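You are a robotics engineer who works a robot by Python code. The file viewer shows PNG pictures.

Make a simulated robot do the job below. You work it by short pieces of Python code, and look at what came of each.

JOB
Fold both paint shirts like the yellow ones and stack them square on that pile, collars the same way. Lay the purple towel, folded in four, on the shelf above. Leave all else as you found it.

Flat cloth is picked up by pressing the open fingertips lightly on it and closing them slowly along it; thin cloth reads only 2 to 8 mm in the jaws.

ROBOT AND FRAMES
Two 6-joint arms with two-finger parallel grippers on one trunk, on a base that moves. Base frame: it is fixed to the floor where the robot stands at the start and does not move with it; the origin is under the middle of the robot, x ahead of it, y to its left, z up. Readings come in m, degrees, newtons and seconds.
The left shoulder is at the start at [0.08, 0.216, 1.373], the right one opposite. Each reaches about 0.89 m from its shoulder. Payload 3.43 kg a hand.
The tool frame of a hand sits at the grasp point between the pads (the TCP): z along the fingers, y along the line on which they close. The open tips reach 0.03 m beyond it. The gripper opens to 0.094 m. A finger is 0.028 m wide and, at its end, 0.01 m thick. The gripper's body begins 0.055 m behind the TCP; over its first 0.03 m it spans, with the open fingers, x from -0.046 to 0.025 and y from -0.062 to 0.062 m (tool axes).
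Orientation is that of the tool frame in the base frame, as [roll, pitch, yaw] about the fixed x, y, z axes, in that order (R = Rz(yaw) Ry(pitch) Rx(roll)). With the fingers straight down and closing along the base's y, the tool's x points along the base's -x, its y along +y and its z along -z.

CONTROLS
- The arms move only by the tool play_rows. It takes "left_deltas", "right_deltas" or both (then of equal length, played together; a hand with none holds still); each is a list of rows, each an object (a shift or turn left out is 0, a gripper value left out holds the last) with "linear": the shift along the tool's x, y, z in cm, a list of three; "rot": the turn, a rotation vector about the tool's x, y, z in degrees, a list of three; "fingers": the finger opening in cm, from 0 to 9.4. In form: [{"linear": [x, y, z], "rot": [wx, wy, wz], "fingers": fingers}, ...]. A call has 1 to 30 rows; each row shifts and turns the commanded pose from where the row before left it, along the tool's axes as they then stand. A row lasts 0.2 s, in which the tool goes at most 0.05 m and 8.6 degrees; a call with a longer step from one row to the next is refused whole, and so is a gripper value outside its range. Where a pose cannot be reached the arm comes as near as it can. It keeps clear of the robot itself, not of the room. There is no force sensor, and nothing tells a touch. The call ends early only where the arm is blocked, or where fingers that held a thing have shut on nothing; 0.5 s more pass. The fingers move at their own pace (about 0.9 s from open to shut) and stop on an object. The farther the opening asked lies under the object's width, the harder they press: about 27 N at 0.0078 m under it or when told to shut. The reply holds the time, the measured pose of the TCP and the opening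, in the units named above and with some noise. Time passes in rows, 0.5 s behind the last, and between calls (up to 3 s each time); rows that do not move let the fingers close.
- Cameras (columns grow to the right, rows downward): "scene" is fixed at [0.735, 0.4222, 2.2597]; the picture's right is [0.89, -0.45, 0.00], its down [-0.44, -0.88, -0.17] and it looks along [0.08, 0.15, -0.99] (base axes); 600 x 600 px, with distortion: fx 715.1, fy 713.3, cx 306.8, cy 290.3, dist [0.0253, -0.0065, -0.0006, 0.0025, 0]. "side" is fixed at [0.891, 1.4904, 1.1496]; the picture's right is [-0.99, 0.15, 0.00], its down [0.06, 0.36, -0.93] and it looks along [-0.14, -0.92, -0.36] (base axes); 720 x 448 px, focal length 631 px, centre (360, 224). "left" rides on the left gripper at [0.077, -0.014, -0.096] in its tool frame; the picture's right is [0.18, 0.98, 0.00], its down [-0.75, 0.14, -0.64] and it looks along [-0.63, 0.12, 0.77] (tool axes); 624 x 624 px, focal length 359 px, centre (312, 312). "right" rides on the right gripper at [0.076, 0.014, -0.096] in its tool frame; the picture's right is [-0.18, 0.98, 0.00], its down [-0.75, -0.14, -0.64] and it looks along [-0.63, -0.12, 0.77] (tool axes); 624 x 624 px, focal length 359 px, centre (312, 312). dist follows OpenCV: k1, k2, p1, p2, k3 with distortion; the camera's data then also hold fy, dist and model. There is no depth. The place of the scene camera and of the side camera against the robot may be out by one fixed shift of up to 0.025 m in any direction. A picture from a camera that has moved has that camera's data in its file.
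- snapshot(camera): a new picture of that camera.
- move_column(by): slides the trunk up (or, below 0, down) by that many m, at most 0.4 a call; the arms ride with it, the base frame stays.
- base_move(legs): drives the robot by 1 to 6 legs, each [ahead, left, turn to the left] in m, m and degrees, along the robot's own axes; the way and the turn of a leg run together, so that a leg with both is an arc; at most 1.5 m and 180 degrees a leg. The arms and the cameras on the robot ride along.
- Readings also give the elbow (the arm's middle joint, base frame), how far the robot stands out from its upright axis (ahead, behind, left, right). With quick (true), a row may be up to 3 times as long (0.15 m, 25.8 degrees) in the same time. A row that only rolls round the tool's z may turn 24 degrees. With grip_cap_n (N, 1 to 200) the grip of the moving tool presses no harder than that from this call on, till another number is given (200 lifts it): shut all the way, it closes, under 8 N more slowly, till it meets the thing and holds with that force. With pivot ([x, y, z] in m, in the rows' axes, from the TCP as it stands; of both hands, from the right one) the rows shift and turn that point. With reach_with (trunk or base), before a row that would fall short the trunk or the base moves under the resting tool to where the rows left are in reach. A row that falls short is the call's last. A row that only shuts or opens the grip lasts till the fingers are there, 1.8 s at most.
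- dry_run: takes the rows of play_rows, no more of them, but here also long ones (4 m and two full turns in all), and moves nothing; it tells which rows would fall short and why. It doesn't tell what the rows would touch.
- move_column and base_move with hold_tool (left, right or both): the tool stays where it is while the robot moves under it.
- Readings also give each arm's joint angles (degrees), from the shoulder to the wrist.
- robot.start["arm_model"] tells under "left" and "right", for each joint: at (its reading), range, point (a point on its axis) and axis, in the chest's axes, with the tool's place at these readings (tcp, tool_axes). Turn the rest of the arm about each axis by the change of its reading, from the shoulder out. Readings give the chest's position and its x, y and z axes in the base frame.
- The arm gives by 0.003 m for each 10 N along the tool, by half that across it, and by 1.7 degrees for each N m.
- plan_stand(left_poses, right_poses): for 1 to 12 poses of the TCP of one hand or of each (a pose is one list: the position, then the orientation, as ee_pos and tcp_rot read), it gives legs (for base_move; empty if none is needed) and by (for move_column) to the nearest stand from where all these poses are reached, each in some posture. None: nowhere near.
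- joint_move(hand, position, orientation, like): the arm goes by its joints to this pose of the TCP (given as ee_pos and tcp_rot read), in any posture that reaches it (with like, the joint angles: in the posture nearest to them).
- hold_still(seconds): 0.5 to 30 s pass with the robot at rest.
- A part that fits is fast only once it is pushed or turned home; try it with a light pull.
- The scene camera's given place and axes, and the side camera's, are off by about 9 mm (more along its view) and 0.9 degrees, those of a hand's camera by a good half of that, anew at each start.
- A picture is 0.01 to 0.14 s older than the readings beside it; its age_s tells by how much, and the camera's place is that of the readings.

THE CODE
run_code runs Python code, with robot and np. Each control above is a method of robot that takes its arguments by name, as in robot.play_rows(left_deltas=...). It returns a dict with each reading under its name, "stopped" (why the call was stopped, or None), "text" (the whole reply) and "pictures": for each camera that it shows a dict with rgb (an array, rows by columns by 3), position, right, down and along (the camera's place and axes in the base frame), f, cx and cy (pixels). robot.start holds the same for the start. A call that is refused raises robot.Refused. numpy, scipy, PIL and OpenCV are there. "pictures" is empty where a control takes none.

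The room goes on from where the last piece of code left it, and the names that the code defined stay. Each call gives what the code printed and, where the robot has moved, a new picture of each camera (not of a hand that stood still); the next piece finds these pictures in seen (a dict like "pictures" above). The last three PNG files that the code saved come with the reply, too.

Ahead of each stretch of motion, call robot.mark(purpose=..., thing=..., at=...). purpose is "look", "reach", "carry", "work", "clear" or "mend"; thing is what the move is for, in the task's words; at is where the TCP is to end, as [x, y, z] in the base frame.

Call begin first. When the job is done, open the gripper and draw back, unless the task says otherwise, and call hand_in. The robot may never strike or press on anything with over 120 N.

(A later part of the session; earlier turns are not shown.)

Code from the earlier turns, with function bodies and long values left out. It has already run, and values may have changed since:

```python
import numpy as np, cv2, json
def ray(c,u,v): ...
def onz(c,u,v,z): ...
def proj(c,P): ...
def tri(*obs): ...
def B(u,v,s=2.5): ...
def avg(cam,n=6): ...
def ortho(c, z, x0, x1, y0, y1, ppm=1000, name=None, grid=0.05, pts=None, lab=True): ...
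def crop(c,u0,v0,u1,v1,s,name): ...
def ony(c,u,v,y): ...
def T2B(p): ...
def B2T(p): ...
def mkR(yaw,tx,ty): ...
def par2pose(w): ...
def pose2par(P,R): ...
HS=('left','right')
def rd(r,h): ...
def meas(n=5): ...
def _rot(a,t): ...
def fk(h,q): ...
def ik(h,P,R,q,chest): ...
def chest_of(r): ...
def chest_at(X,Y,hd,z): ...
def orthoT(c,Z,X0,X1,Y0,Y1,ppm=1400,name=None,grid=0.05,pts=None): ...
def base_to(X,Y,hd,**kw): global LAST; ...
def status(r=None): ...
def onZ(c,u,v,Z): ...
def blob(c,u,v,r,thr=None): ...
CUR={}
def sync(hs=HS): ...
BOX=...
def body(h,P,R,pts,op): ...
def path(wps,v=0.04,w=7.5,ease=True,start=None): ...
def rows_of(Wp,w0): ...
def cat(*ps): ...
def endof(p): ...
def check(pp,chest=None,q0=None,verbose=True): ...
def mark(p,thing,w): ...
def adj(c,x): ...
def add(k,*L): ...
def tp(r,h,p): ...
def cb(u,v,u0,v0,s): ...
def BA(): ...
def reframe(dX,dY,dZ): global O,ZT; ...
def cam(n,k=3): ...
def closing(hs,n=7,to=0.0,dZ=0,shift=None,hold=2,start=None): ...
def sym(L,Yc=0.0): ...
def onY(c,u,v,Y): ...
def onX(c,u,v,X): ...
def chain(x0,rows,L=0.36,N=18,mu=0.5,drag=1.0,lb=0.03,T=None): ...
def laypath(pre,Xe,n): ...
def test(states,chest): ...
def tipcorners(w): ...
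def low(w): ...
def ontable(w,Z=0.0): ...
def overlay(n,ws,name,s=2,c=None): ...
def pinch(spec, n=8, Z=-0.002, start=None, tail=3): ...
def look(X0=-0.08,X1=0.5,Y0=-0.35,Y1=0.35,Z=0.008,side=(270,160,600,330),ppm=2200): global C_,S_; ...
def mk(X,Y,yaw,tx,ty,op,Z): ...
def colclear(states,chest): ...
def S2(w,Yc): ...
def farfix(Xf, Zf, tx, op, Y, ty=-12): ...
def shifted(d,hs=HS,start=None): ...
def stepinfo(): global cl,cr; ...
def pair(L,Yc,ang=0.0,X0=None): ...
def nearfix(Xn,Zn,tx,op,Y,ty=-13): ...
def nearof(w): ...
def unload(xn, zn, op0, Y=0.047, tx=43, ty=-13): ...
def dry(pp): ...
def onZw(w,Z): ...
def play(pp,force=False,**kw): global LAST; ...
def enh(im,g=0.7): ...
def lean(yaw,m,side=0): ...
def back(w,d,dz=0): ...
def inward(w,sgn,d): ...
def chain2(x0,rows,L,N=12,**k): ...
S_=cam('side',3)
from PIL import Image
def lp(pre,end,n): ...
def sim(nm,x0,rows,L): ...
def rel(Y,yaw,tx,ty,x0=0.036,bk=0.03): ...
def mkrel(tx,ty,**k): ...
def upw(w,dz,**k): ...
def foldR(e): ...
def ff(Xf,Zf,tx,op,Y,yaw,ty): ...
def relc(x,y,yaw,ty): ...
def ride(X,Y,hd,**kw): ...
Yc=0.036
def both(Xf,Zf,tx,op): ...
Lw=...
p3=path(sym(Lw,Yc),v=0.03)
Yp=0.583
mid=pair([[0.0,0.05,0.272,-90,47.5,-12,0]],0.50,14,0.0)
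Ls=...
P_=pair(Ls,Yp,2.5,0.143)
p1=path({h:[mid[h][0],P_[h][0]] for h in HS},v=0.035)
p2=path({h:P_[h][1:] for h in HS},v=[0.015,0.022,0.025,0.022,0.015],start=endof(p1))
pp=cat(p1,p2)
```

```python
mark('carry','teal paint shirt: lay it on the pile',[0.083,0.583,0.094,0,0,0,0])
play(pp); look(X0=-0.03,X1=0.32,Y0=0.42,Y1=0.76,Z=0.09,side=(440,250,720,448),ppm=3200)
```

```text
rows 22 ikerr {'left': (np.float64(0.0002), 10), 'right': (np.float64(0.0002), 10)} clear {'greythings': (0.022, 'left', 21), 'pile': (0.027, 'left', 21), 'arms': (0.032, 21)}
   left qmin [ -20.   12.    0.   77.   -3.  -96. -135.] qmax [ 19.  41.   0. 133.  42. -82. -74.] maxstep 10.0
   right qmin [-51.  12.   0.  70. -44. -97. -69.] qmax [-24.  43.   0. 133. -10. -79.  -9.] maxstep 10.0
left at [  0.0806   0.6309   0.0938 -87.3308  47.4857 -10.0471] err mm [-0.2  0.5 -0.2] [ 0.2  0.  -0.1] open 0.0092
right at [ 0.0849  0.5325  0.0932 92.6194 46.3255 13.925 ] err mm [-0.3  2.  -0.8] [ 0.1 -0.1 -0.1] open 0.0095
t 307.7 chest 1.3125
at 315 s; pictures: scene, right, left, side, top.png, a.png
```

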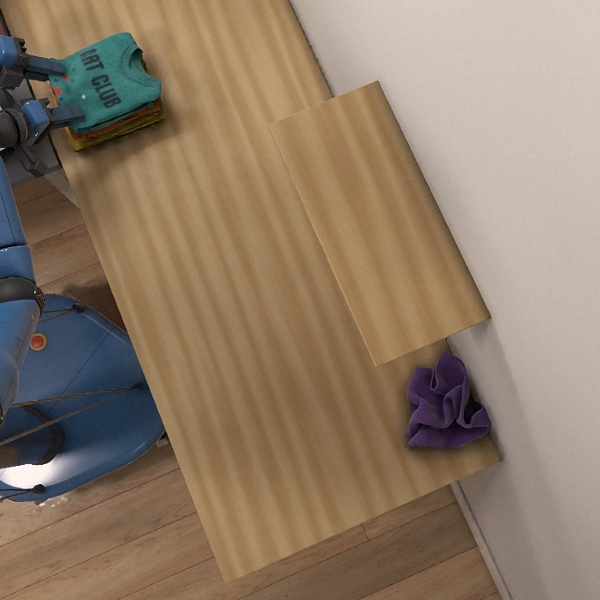

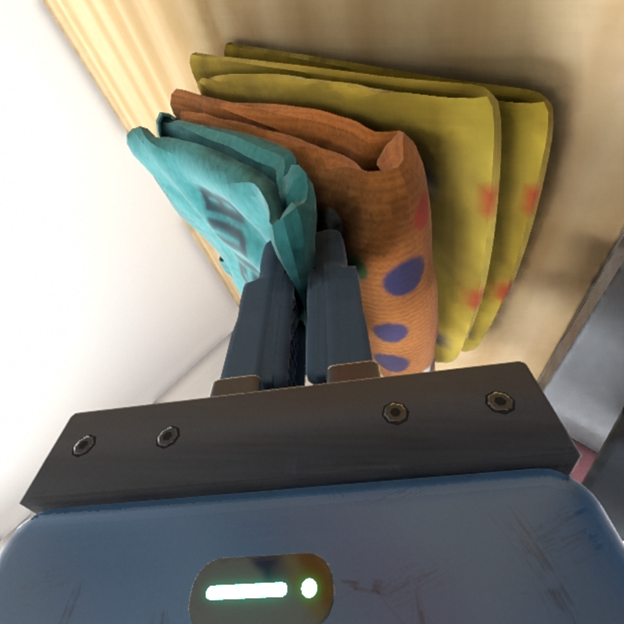

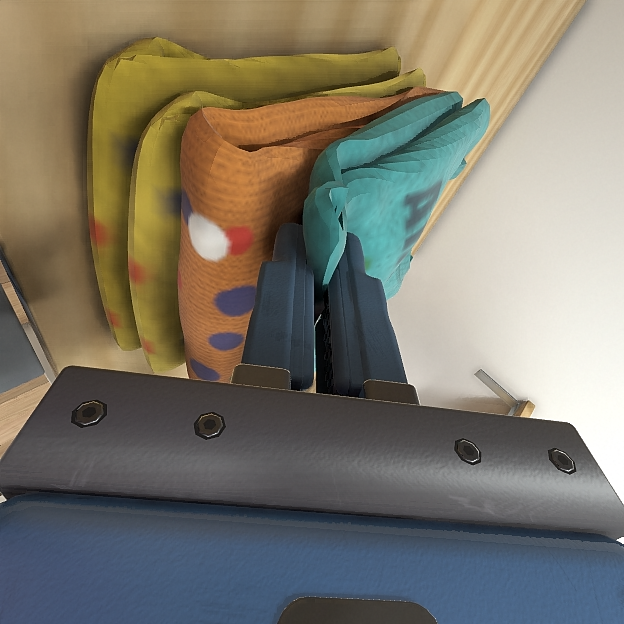

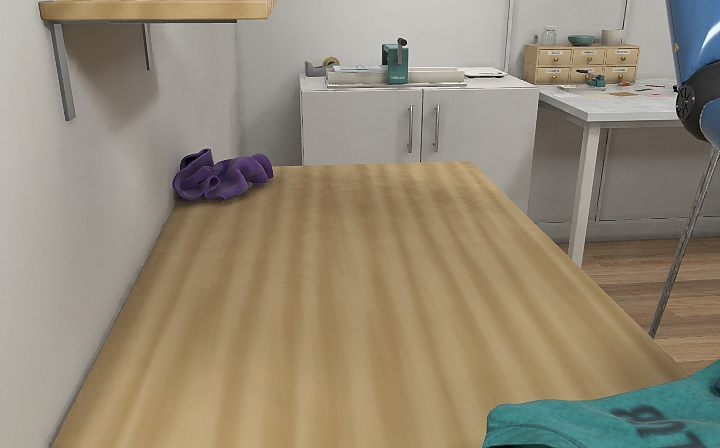

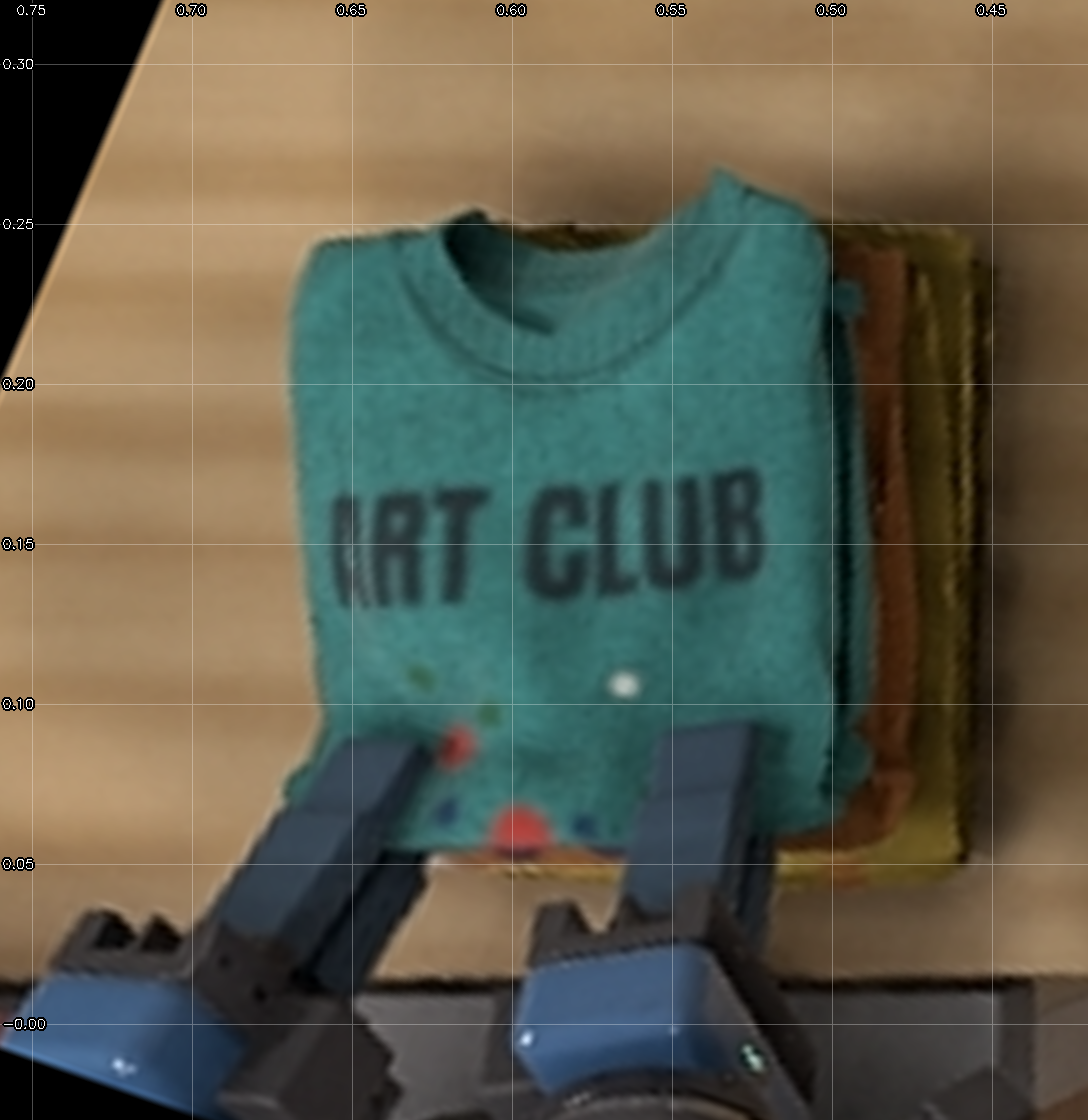

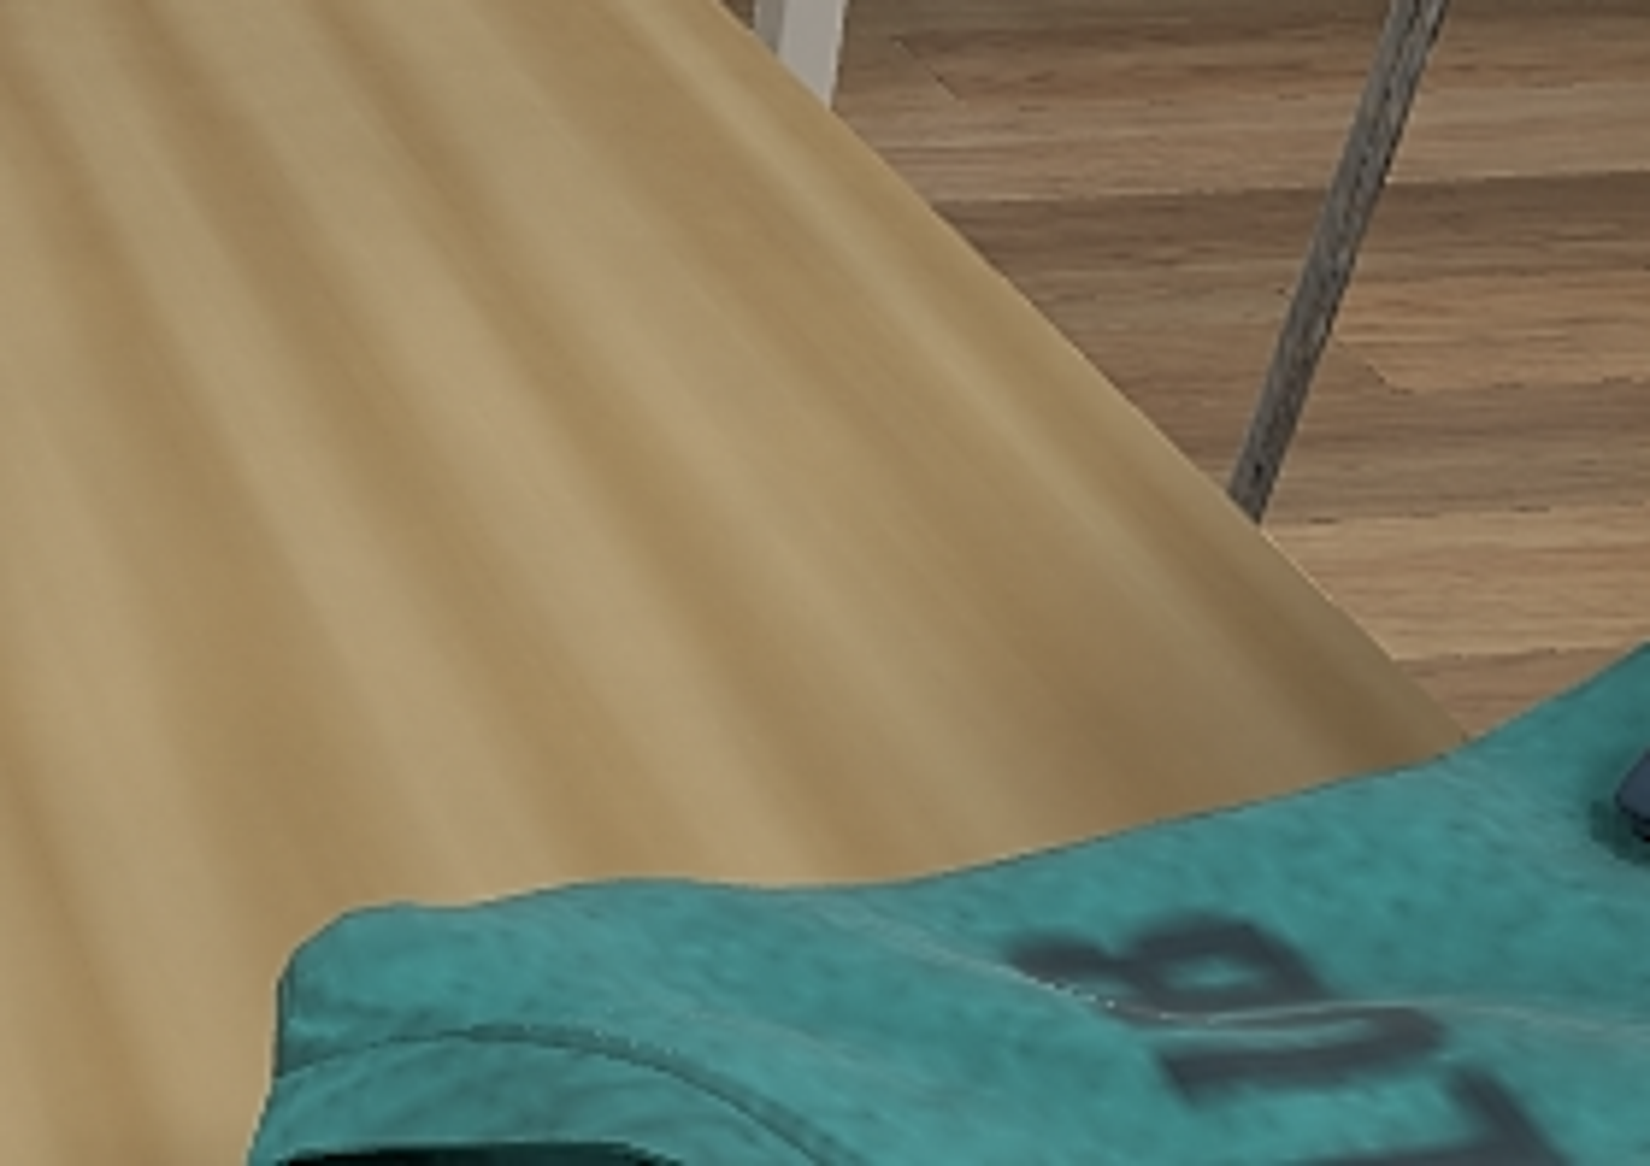

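```python
t=np.radians(47); xn,zn=0.079-0.005*np.cos(t),0.092-0.005*np.sin(t)
def nf(x,z,g,op): return [x+g/2*np.cos(t),0.05,z+g/2*np.sin(t),-90,47,-12,op]
L0=[nf(xn+0.002,zn+0.001,0.01,0),nf(xn,zn,0.01,0),nf(xn,zn+0.0003,0.01,0.022),nf(xn,zn+0.0006,0.022,0.036),nf(xn,zn+0.001,0.036,0.046),nf(xn-0.002,zn+0.002,0.045,0.046)]
p1={h:np.array(v) for h,v in pair(L0,Yp,2.5,0.143).items()}
L1=[nf(xn-0.025,zn+0.010,0.046,0.046),nf(xn-0.052,zn+0.018,0.046,0.046),[0.025,0.055,0.17,-90,45,-12,0.046]]
p2=path(pair(L1,Yp,2.5,0.143),v=[0.011,0.014,0.03],start=endof(p1))
pp=cat(p1,p2); check(pp); print(dry(pp)['text'][:300])
```

```text
rows 13 ikerr {'left': (np.float64(0.0002), 7), 'right': (np.float64(0.0002), 8)} clear {'greythings': (0.02, 'left', 1), 'pile': (0.017, 'right', 3), 'arms': (0.027, 10)}
   left qmin [  18.   12.    0.   92.   42.  -98. -135.] qmax [  24.   16.    0.  108.   43.  -82. -127.] maxstep 5.0
   right qmin [-57.  28.   0.  71. -45. -94. -15.] qmax [-50.  29.   0.  85. -44. -79.  -9.] maxstep 5.0
every row is in reach
at 319 s; pictures: scene, side
```

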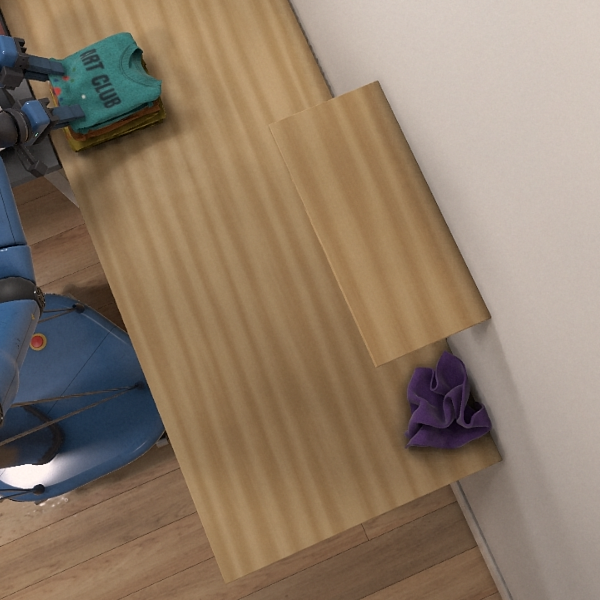

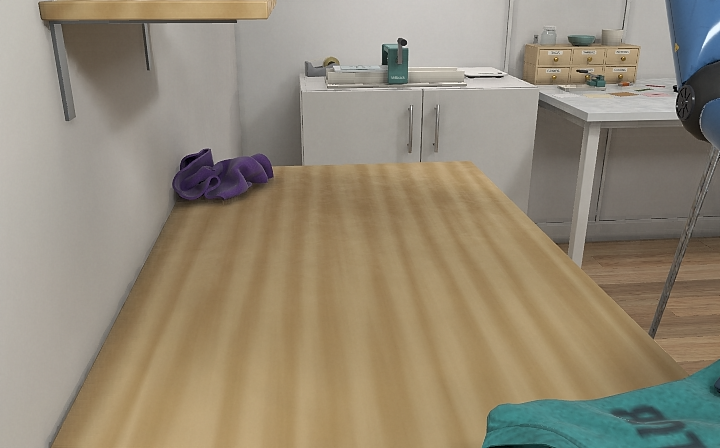

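```python
mark('clear','teal paint shirt: let go on the pile',[0.025,0.583,0.17,0,0,0,0])
play(pp); look(X0=-0.03,X1=0.32,Y0=0.42,Y1=0.76,Z=0.092,side=(440,250,720,448),ppm=3200)
```

```text
rows 13 ikerr {'left': (np.float64(0.0002), 7), 'right': (np.float64(0.0002), 8)} clear {'greythings': (0.02, 'left', 1), 'pile': (0.017, 'right', 3), 'arms': (0.027, 10)}
   left qmin [  18.   12.    0.   92.   42.  -98. -135.] qmax [  24.   16.    0.  108.   43.  -82. -127.] maxstep 5.0
   right qmin [-57.  28.   0.  71. -45. -94. -15.] qmax [-50.  29.   0.  85. -44. -79.  -9.] maxstep 5.0
left at [  0.0225   0.6336   0.1698 -87.2567  45.5268  -9.9606] err mm [-0.2  0.8 -0.2] [0.2 0.  0.1] open 0.046
right at [ 0.0271  0.5247  0.1696 92.5633 44.246  13.8875] err mm [-0.4  1.8 -0.4] [ 0.1 -0.2 -0.1] open 0.0458
t 324.7 chest 1.3125
at 325 s; pictures: scene, right, left, side, top.png, a.png
```

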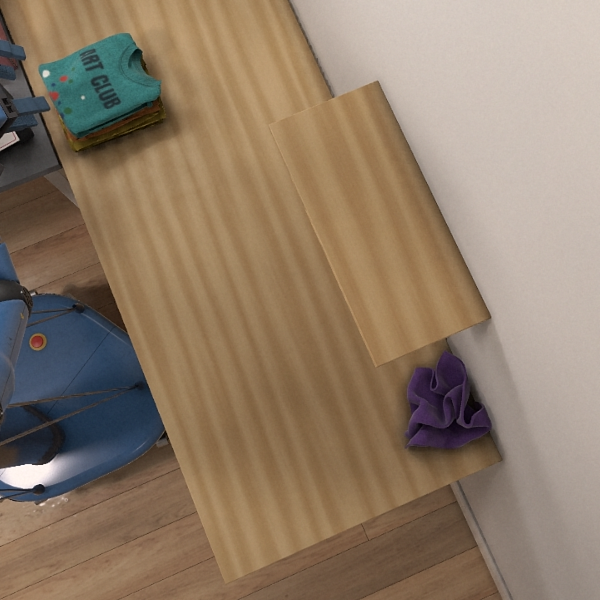

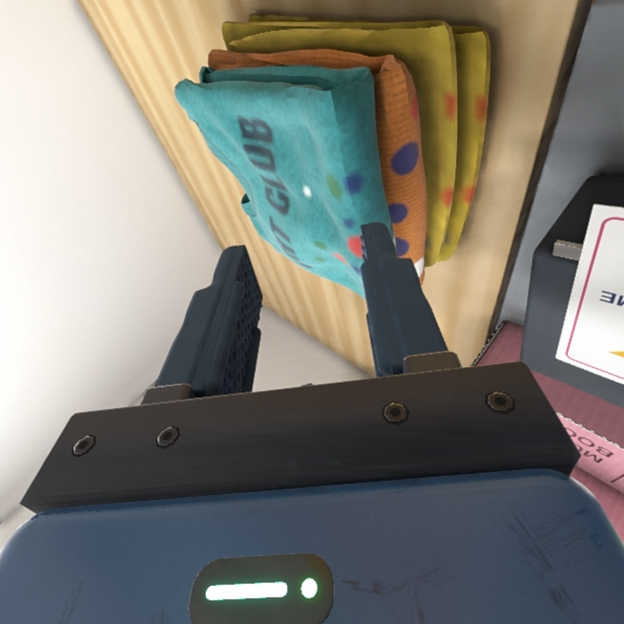

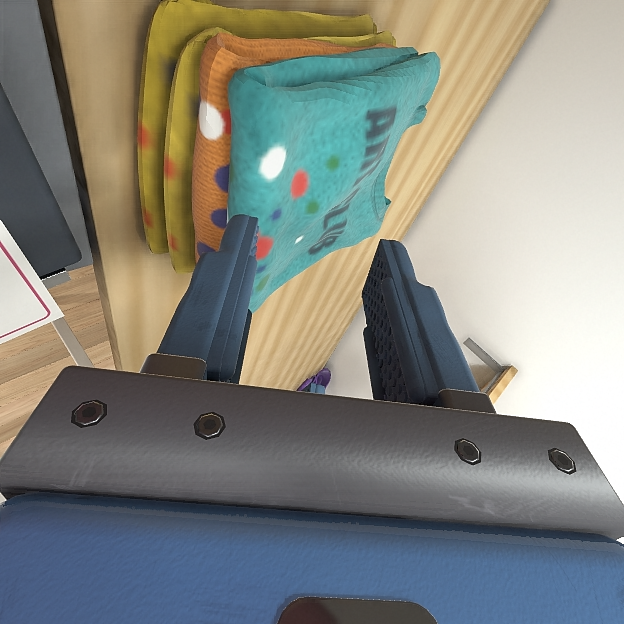

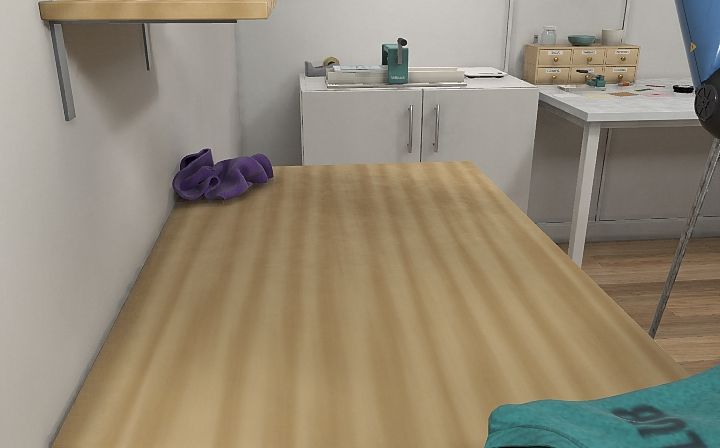

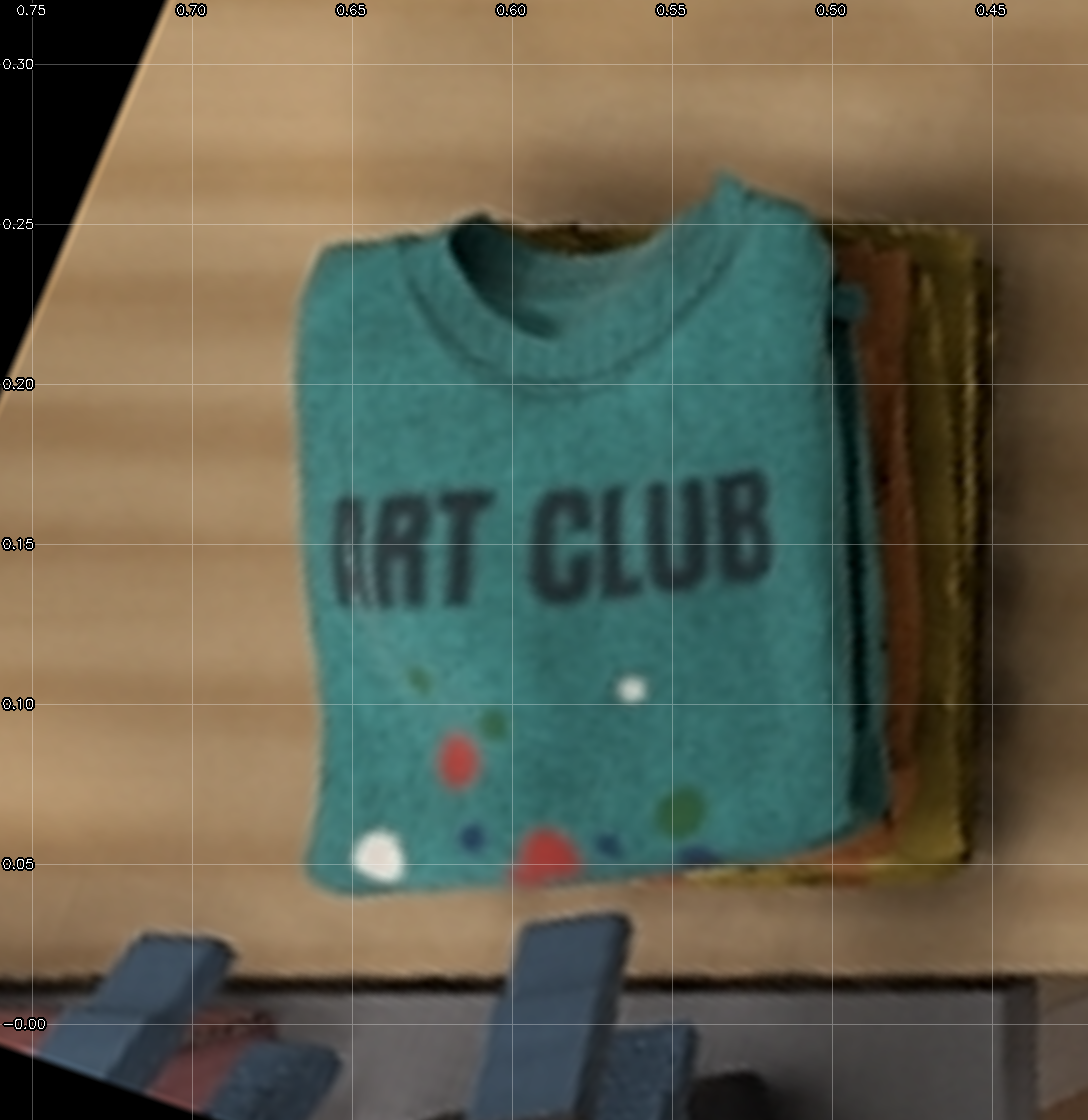

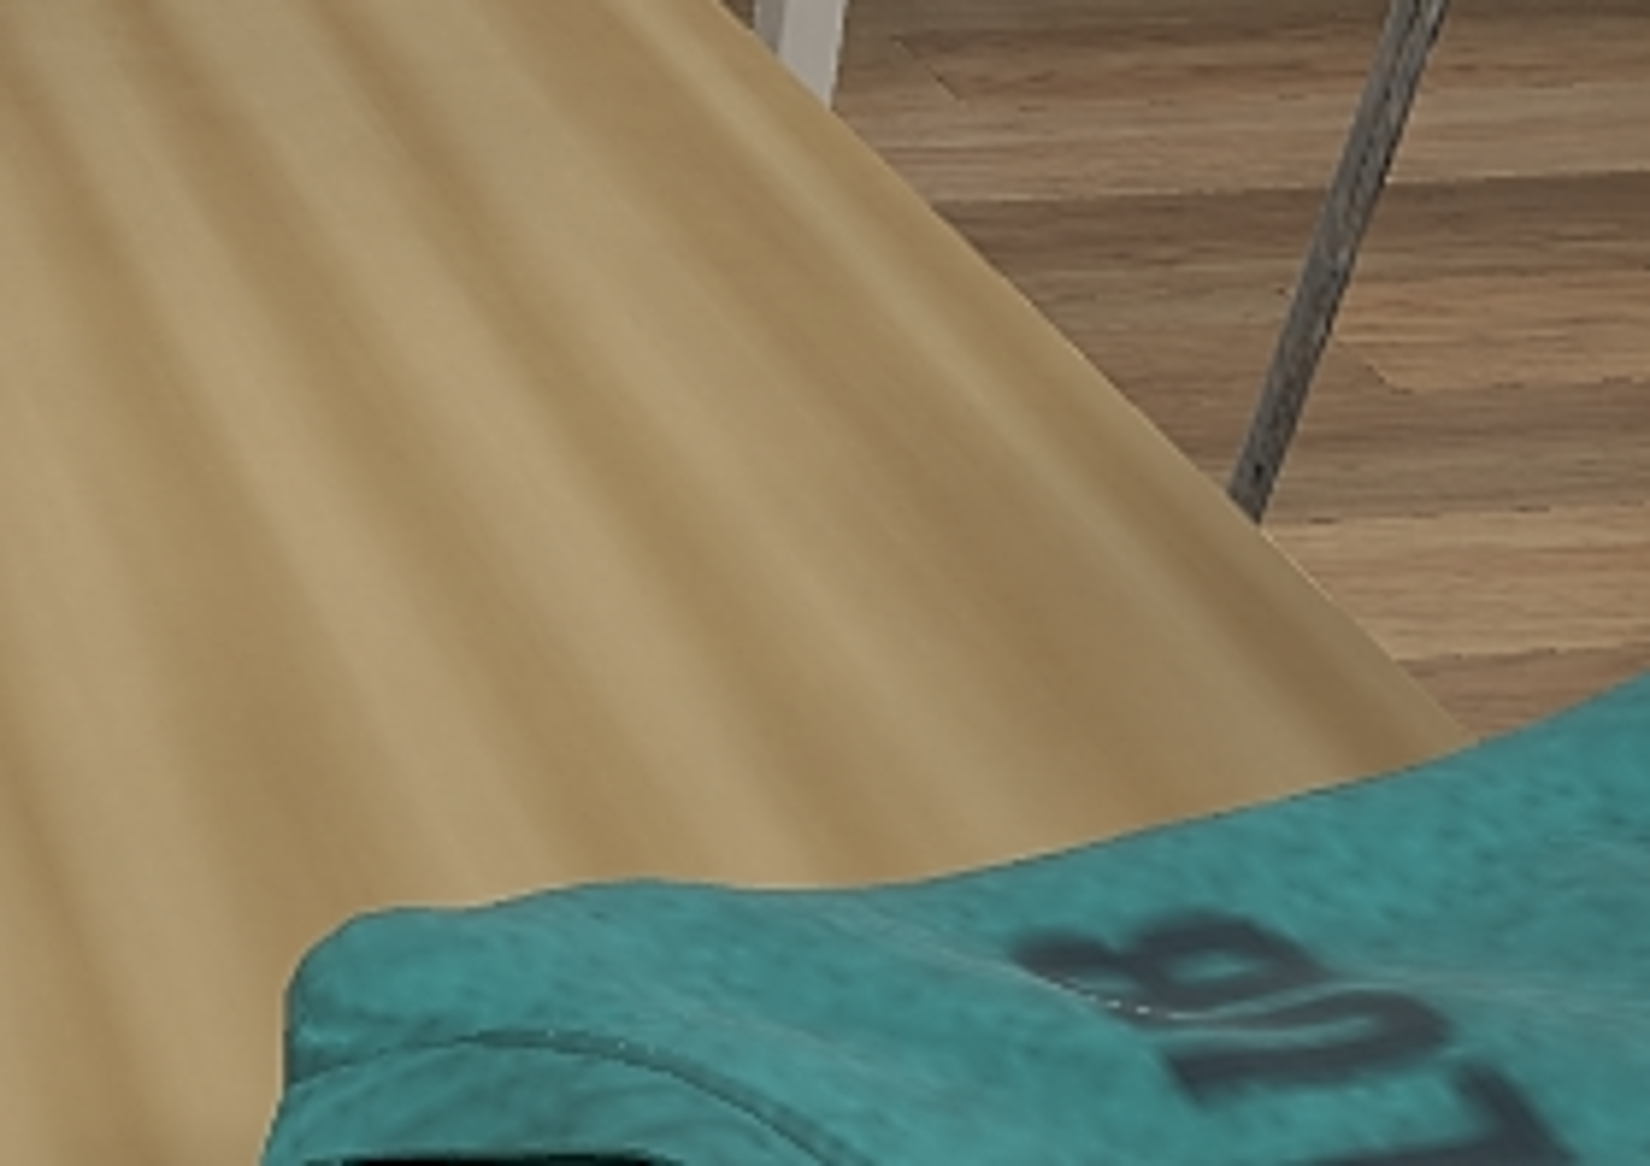

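```python
cl=cam('left',3); cr=cam('right',3); cs=cam('scene',8); sd_=cam('side',8)
def triT(*o):
    p,e=tri(*o); return B2T(p).round(4),e
print('white',triT((cl,273,162),(cs,45.5,74.5)))
print('red',triT((cl,300,184),(cs,64,79)))
print('small white',triT((cl,299,239),(cr,307,191),(cs,83,97)))
print('green',triT((cr,336,190),(cs,77.5,113)))
def zoom(c,box,name,s=None,g=0.55):
    x0,y0,x1,y1=box; im=np.clip(c['rgb'][y0:y1,x0:x1].astype(float)/255,0,1)**g; s=s or int(1300/(x1-x0))
    im=cv2.resize((im*255).astype(np.uint8),None,fx=s,fy=s,interpolation=cv2.INTER_CUBIC)
    st=10 if (x1-x0)<200 else 50
    for x in range((x0//st+1)*st,x1,st): cv2.line(im,(int((x-x0+.5)*s),0),(int((x-x0+.5)*s),10),(255,255,0),1); cv2.putText(im,str(x),(int((x-x0)*s)-10,24),0,0.4,(255,255,0),1)
    for y in range((y0//st+1)*st,y1,st): cv2.line(im,(0,int((y-y0+.5)*s)),(10,int((y-y0+.5)*s)),(255,255,0),1); cv2.putText(im,str(y),(12,int((y-y0+.5)*s)+4),0,0.4,(255,255,0),1)
    Image.fromarray(im).save(name)
zoom(cs,(390,335,510,465),'t1.png',s=10); zoom(sd_,(160,135,290,215),'t2.png',s=11)
```

```text
white (array([0.0544, 0.6321, 0.1045]), [0.0013, 0.0013])
red (array([0.0854, 0.6107, 0.1004]), [0.0014, 0.0014])
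small white (array([0.1059, 0.5596, 0.0983]), [0.0007, 0.0012, 0.0009])
green (array([0.0799, 0.5434, 0.0934]), [0.0095, 0.0095])
at 325 s; pictures: t1.png, t2.png
```

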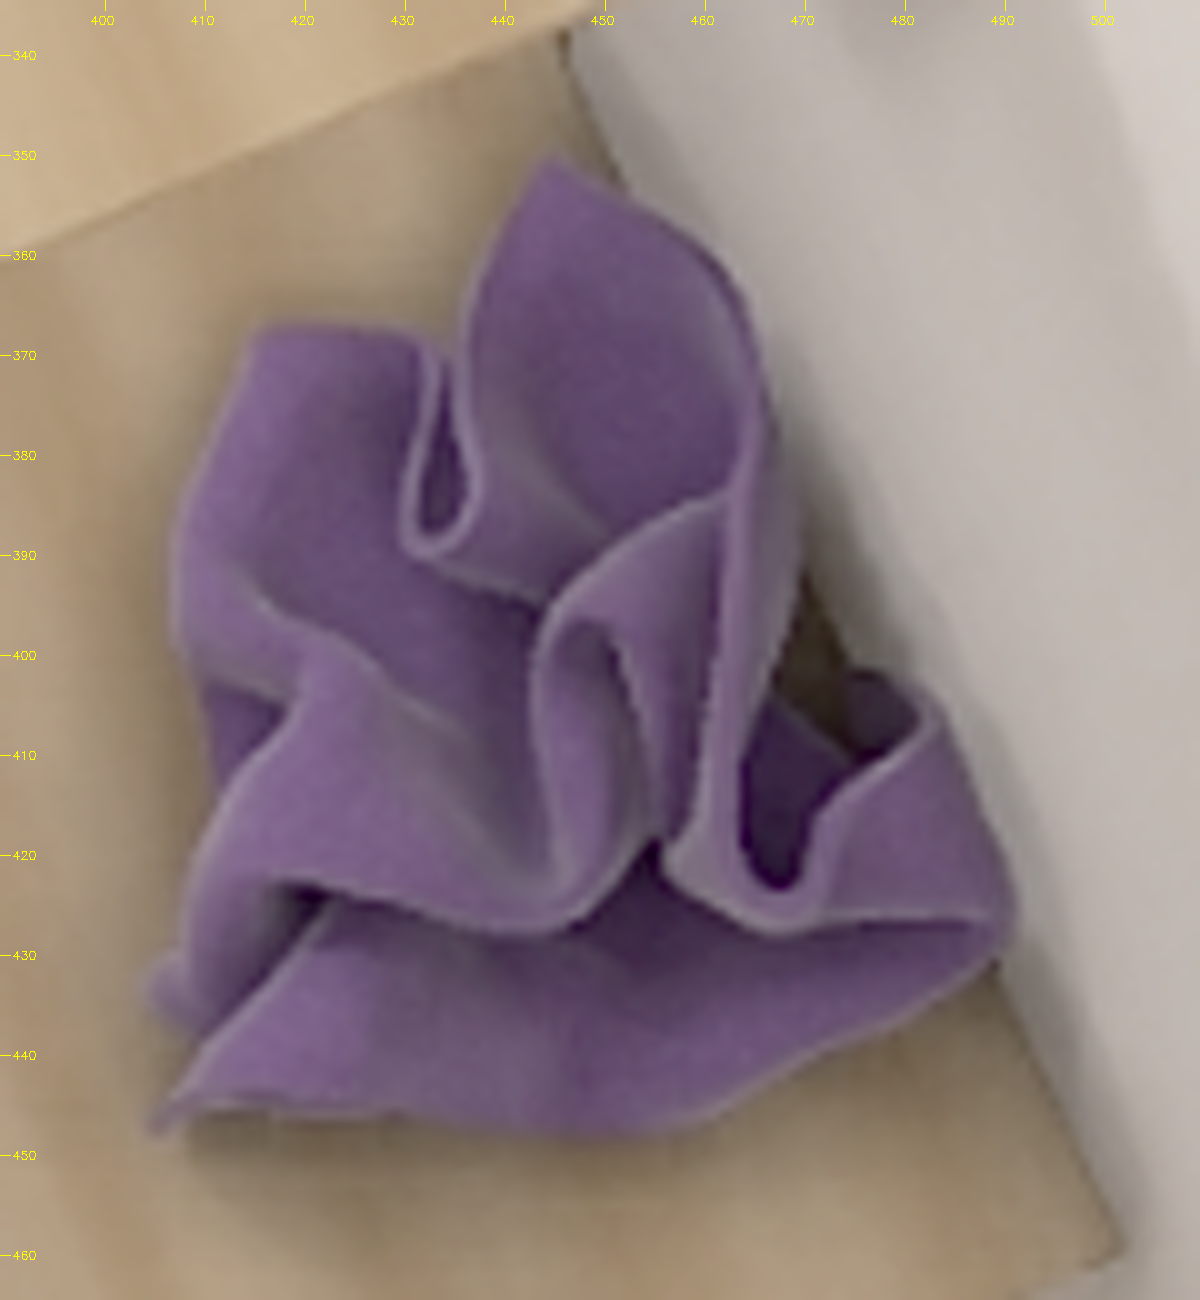

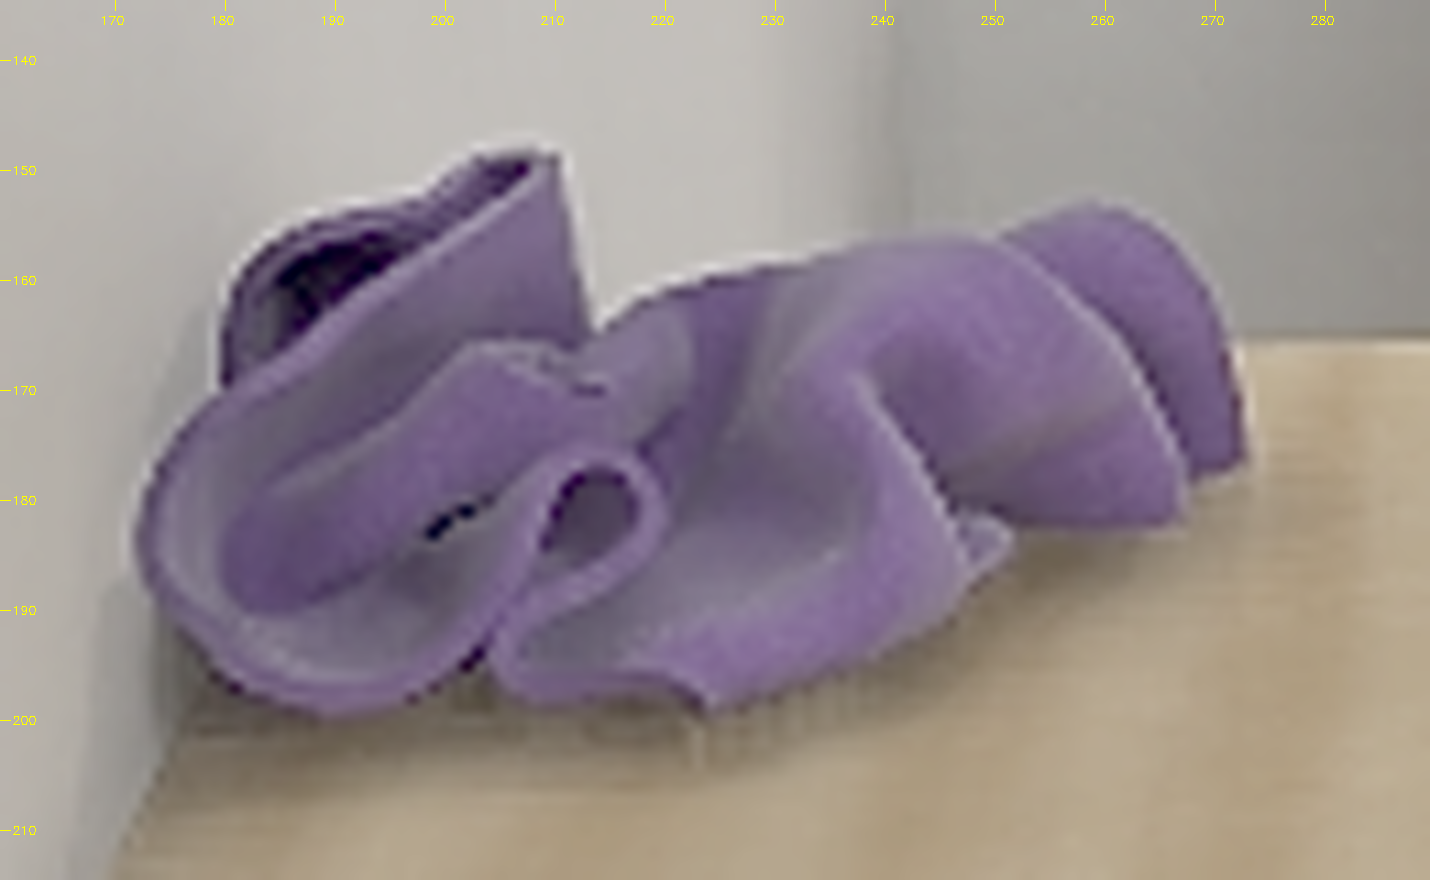

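```python
print('A',triT((cs,404.5,448),(sd_,273,177)))
print('A2',triT((cs,404.5,434),(sd_,267,181)))
print('B',triT((cs,415,367.5),(sd_,224,199)))
print('C',triT((cs,445,350.5),(sd_,190,199)))
print('peak',triT((cs,457,421),(sd_,210,149)))
print('loop',triT((cs,432,389),(sd_,215,176)))
print('hump',triT((cs,422,440),(sd_,258,153)))
orthoT(cs,0.03,0.33,0.66,-0.5,-0.12,ppm=3500,name='t1.png')
BOX['pile']=((0.035,0.485,0),(0.265,0.68,0.11))
```

```text
A (array([ 0.4314, -0.3502,  0.0028]), [0.0003, 0.0003])
A2 (array([ 0.4427, -0.325 ,  0.0025]), [0.0006, 0.0006])
B (array([ 0.5156, -0.2115,  0.0065]), [0.0024, 0.0024])
C (array([ 0.5792, -0.2045,  0.0118]), [0.0086, 0.0086])
peak (array([ 0.5437, -0.3368,  0.0653]), [0.0037, 0.0037])
loop (array([ 0.5297, -0.2633,  0.0332]), [0.0027, 0.0027])
hump (array([ 0.4608, -0.3447,  0.0541]), [0.0032, 0.0032])
at 325 s; pictures: t1.png
```

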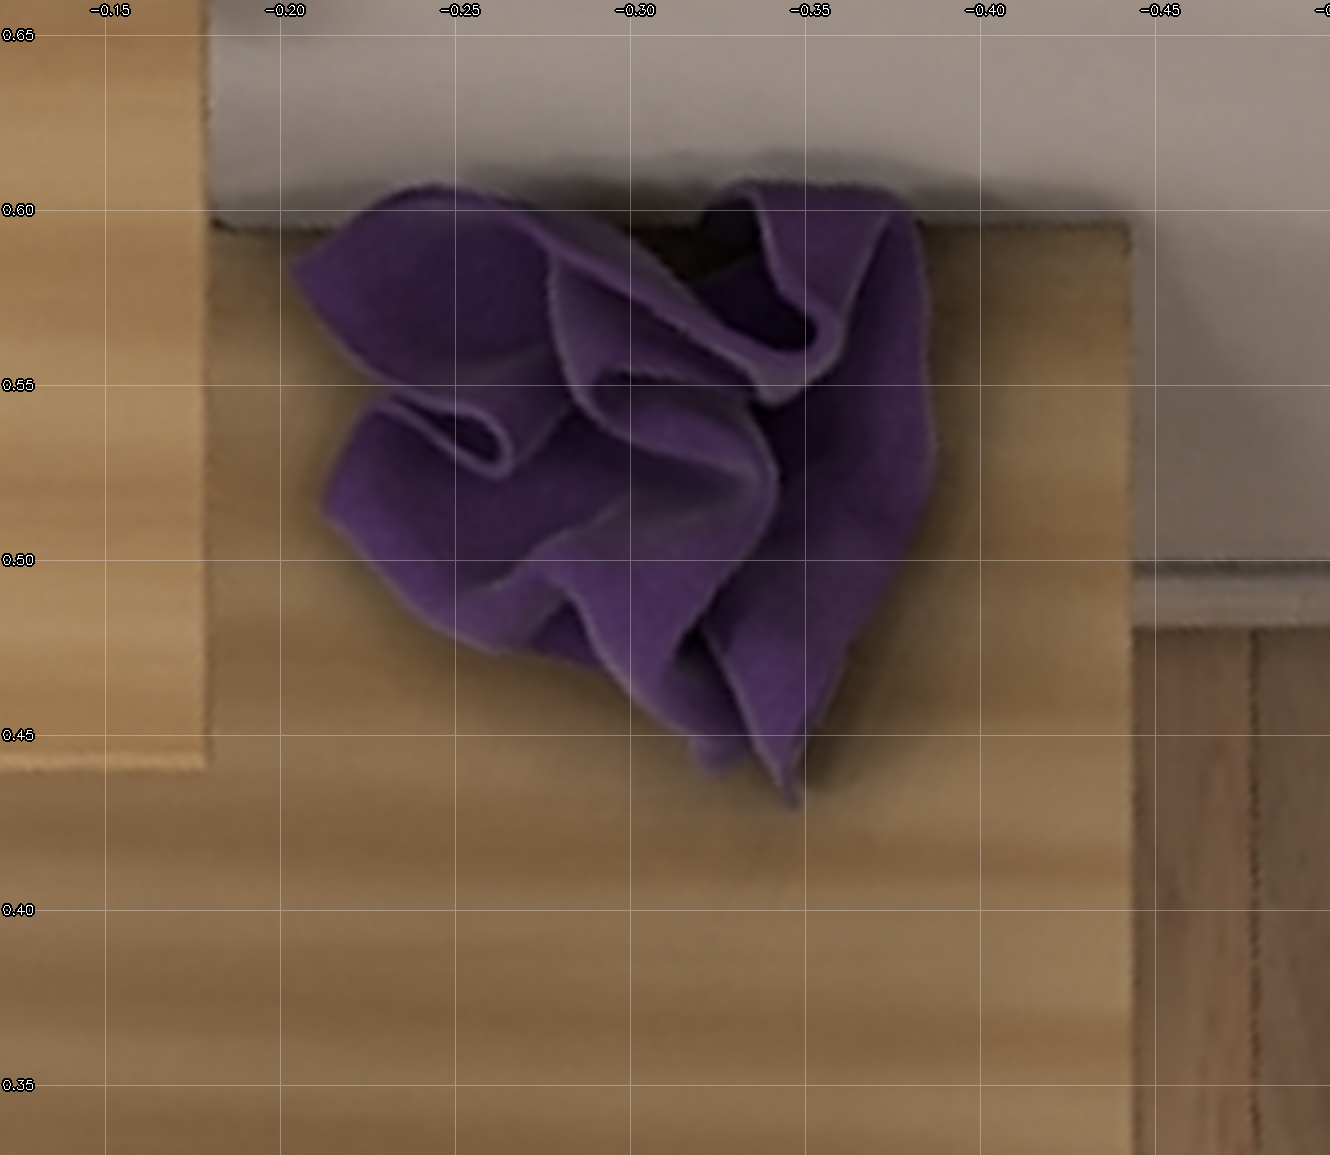

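```python
mark('reach','purple towel: its free corner',[0.44,-0.35,0.02,0,0,0,0])
base_to(-0.29,-0.01,-1.0); sync(); status()
ap=[0.372,-0.338,0.068,-8,40,0,0.032]
hl=[0.20,0.12,0.14,-45,32,-5,0.046]
p1=path({'right':[[0.29,-0.20,0.14,25,42,0,0.04],ap],'left':[[0.25,0.06,0.16,-85,35,-20,0.046],hl]},v=0.045,w=8)
check(p1); print(dry(p1)['text'][:300]); print(CUR)
```

```text
left [   0.2911    0.2475    0.1697 -119.5567   33.1596  -32.7467] open 0.046 q [24.3, 14.7, 0.0, 107.8, 43.2, -98.3, -127.4]
right [  0.2371   0.1532   0.1696  60.2101  44.9432 -11.8883] open 0.0458 q [-56.8, 29.5, 0.0, 84.7, -43.5, -94.0, -15.1]
t 327.1 base T [-0.2917 -0.015 ] -0.35 chest z 1.3125 stopped None
rows 16 ikerr {'left': (np.float64(0.0002), 15), 'right': (np.float64(0.0), 15)} clear {'arms': (0.049, 0)}
   right qmin [-55.   3.   0.  90. -42. -94. -21.] qmax [ 13.  26.   0. 121.   9. -68.  -6.] maxstep 10.0
   left qmin [ -13.   -3.    0.  110.   -2.  -97. -125.] qmax [ 22.  13.   0. 131.  42. -88. -34.] maxstep 7.0
every row is in reach
{'left': array([   0.2911,    0.2475,    0.1697, -119.5567,   33.1596,  -32.7467,    0.046 ]), 'right': array([  0.2371,   0.1532,   0.1696,  60.2101,  44.9432, -11.8883,   0.046 ])}
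at 327 s; pictures: scene, right, left, side
```

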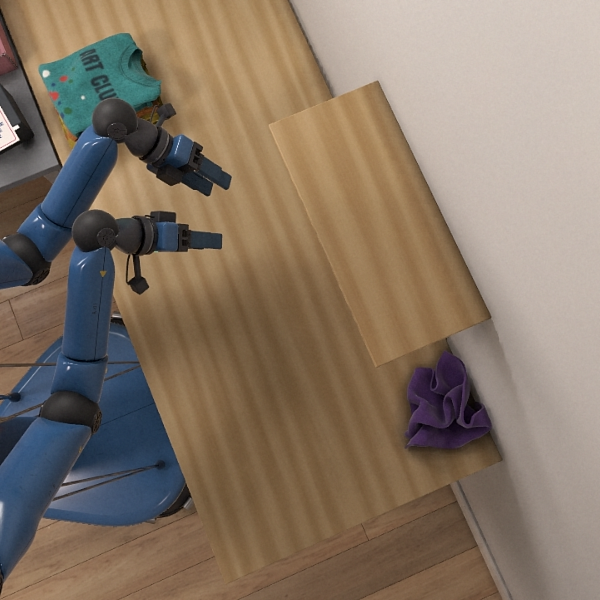

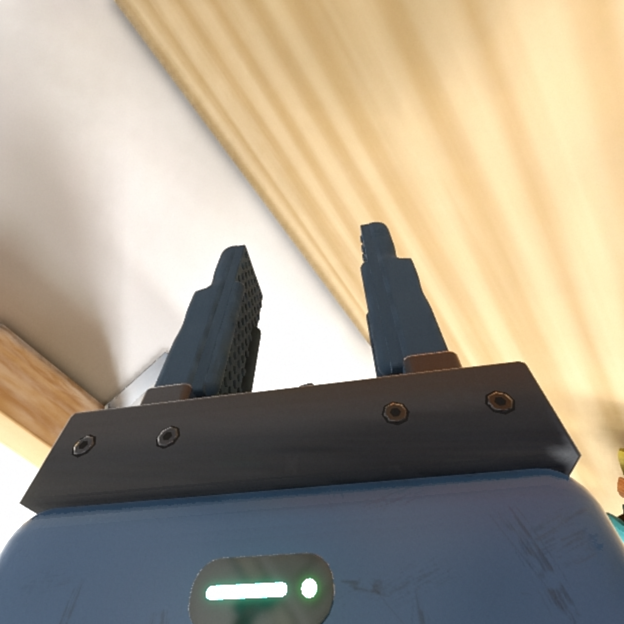

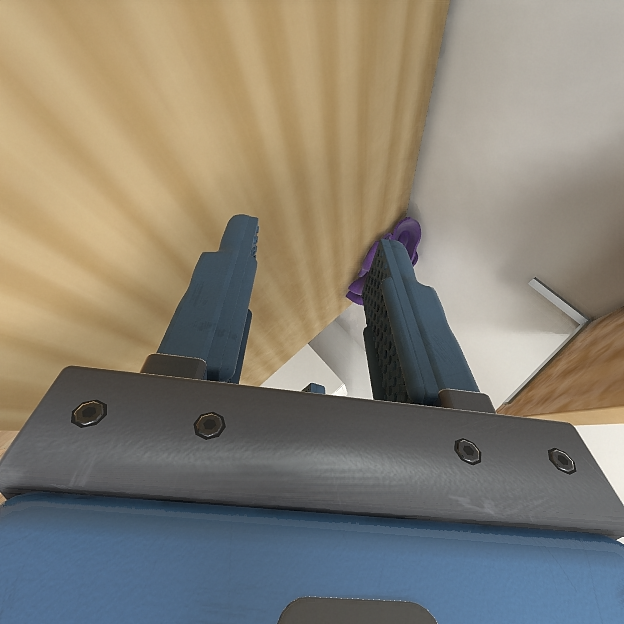

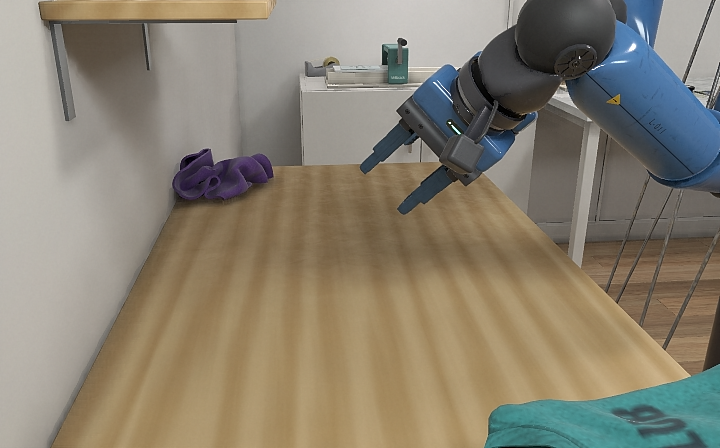

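```python
hl=[0.08,0.17,0.15,-55,30,-8,0.046]
p1=path({'right':[[0.31,-0.14,0.135,22,42,-4,0.04],ap],'left':[[0.17,0.20,0.165,-85,32,-20,0.046],hl]},v=0.045,w=8)
mark('reach','purple towel: its free corner',[0.44,-0.35,0.02,0,0,0,0])
play(p1)
cr=cam('right',3); zoom(cr,(100,40,520,400),'t1.png',s=3,g=0.7)
```

```text
rows 13 ikerr {'left': (np.float64(0.0231), 12), 'right': (np.float64(0.0), 12)} clear {}
   right qmin [-55.   8.   0.  89. -42. -94. -15.] qmax [ 13.  27.   0. 112.   9. -68.  -6.] maxstep 7.0
   left qmin [   1.  -21.    0.  110.    8. -103. -125.] qmax [ 24.  13.   0. 147.  42. -98. -52.] maxstep 8.0
Traceback (most recent call last):
  File "code116", line 4, in <module>
    play(p1)
    ~~~~^^^^
  File "code52", line 5, in play
    if not force and (e>0.003 or c<0.004): raise RuntimeError('plan not clean')
                                           ^^^^^^^^^^^^^^^^^^^^^^^^^^^^^^^^^^^^
RuntimeError: plan not clean
at 327 s; pictures: none, as the robot has not moved
```

```python
hl=[0.15,0.19,0.13,-55,32,-8,0.046]
p1=path({'right':[[0.31,-0.14,0.135,22,42,-4,0.04],ap],'left':[[0.21,0.215,0.155,-85,32,-20,0.046],hl]},v=0.045,w=8)
mark('reach','purple towel: its free corner',[0.44,-0.35,0.02,0,0,0,0])
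play(p1)
cr=cam('right',3); zoom(cr,(100,40,520,400),'t1.png',s=3,g=0.7)
```

```text
rows 13 ikerr {'left': (np.float64(0.0001), 0), 'right': (np.float64(0.0), 12)} clear {}
   right qmin [-55.   8.   0.  89. -42. -94. -15.] qmax [ 13.  27.   0. 112.   9. -68.  -6.] maxstep 7.0
   left qmin [   6.  -12.    0.  109.   11. -101. -125.] qmax [ 24.  14.   0. 138.  42. -94. -57.] maxstep 7.0
right at [ 0.3716 -0.3374  0.0688 -7.7205 39.8462  0.0879] err mm [-0.4  0.6  0.8] [ 0.3 -0.2  0.1] open 0.0328
left at [  0.1502   0.1908   0.1299 -54.9451  32.2693  -7.9605] err mm [ 0.2  0.8 -0.1] [0.1 0.3 0. ] open 0.046
t 330.3 chest 1.3125
at 330 s; pictures: scene, right, left, side, t1.png
```

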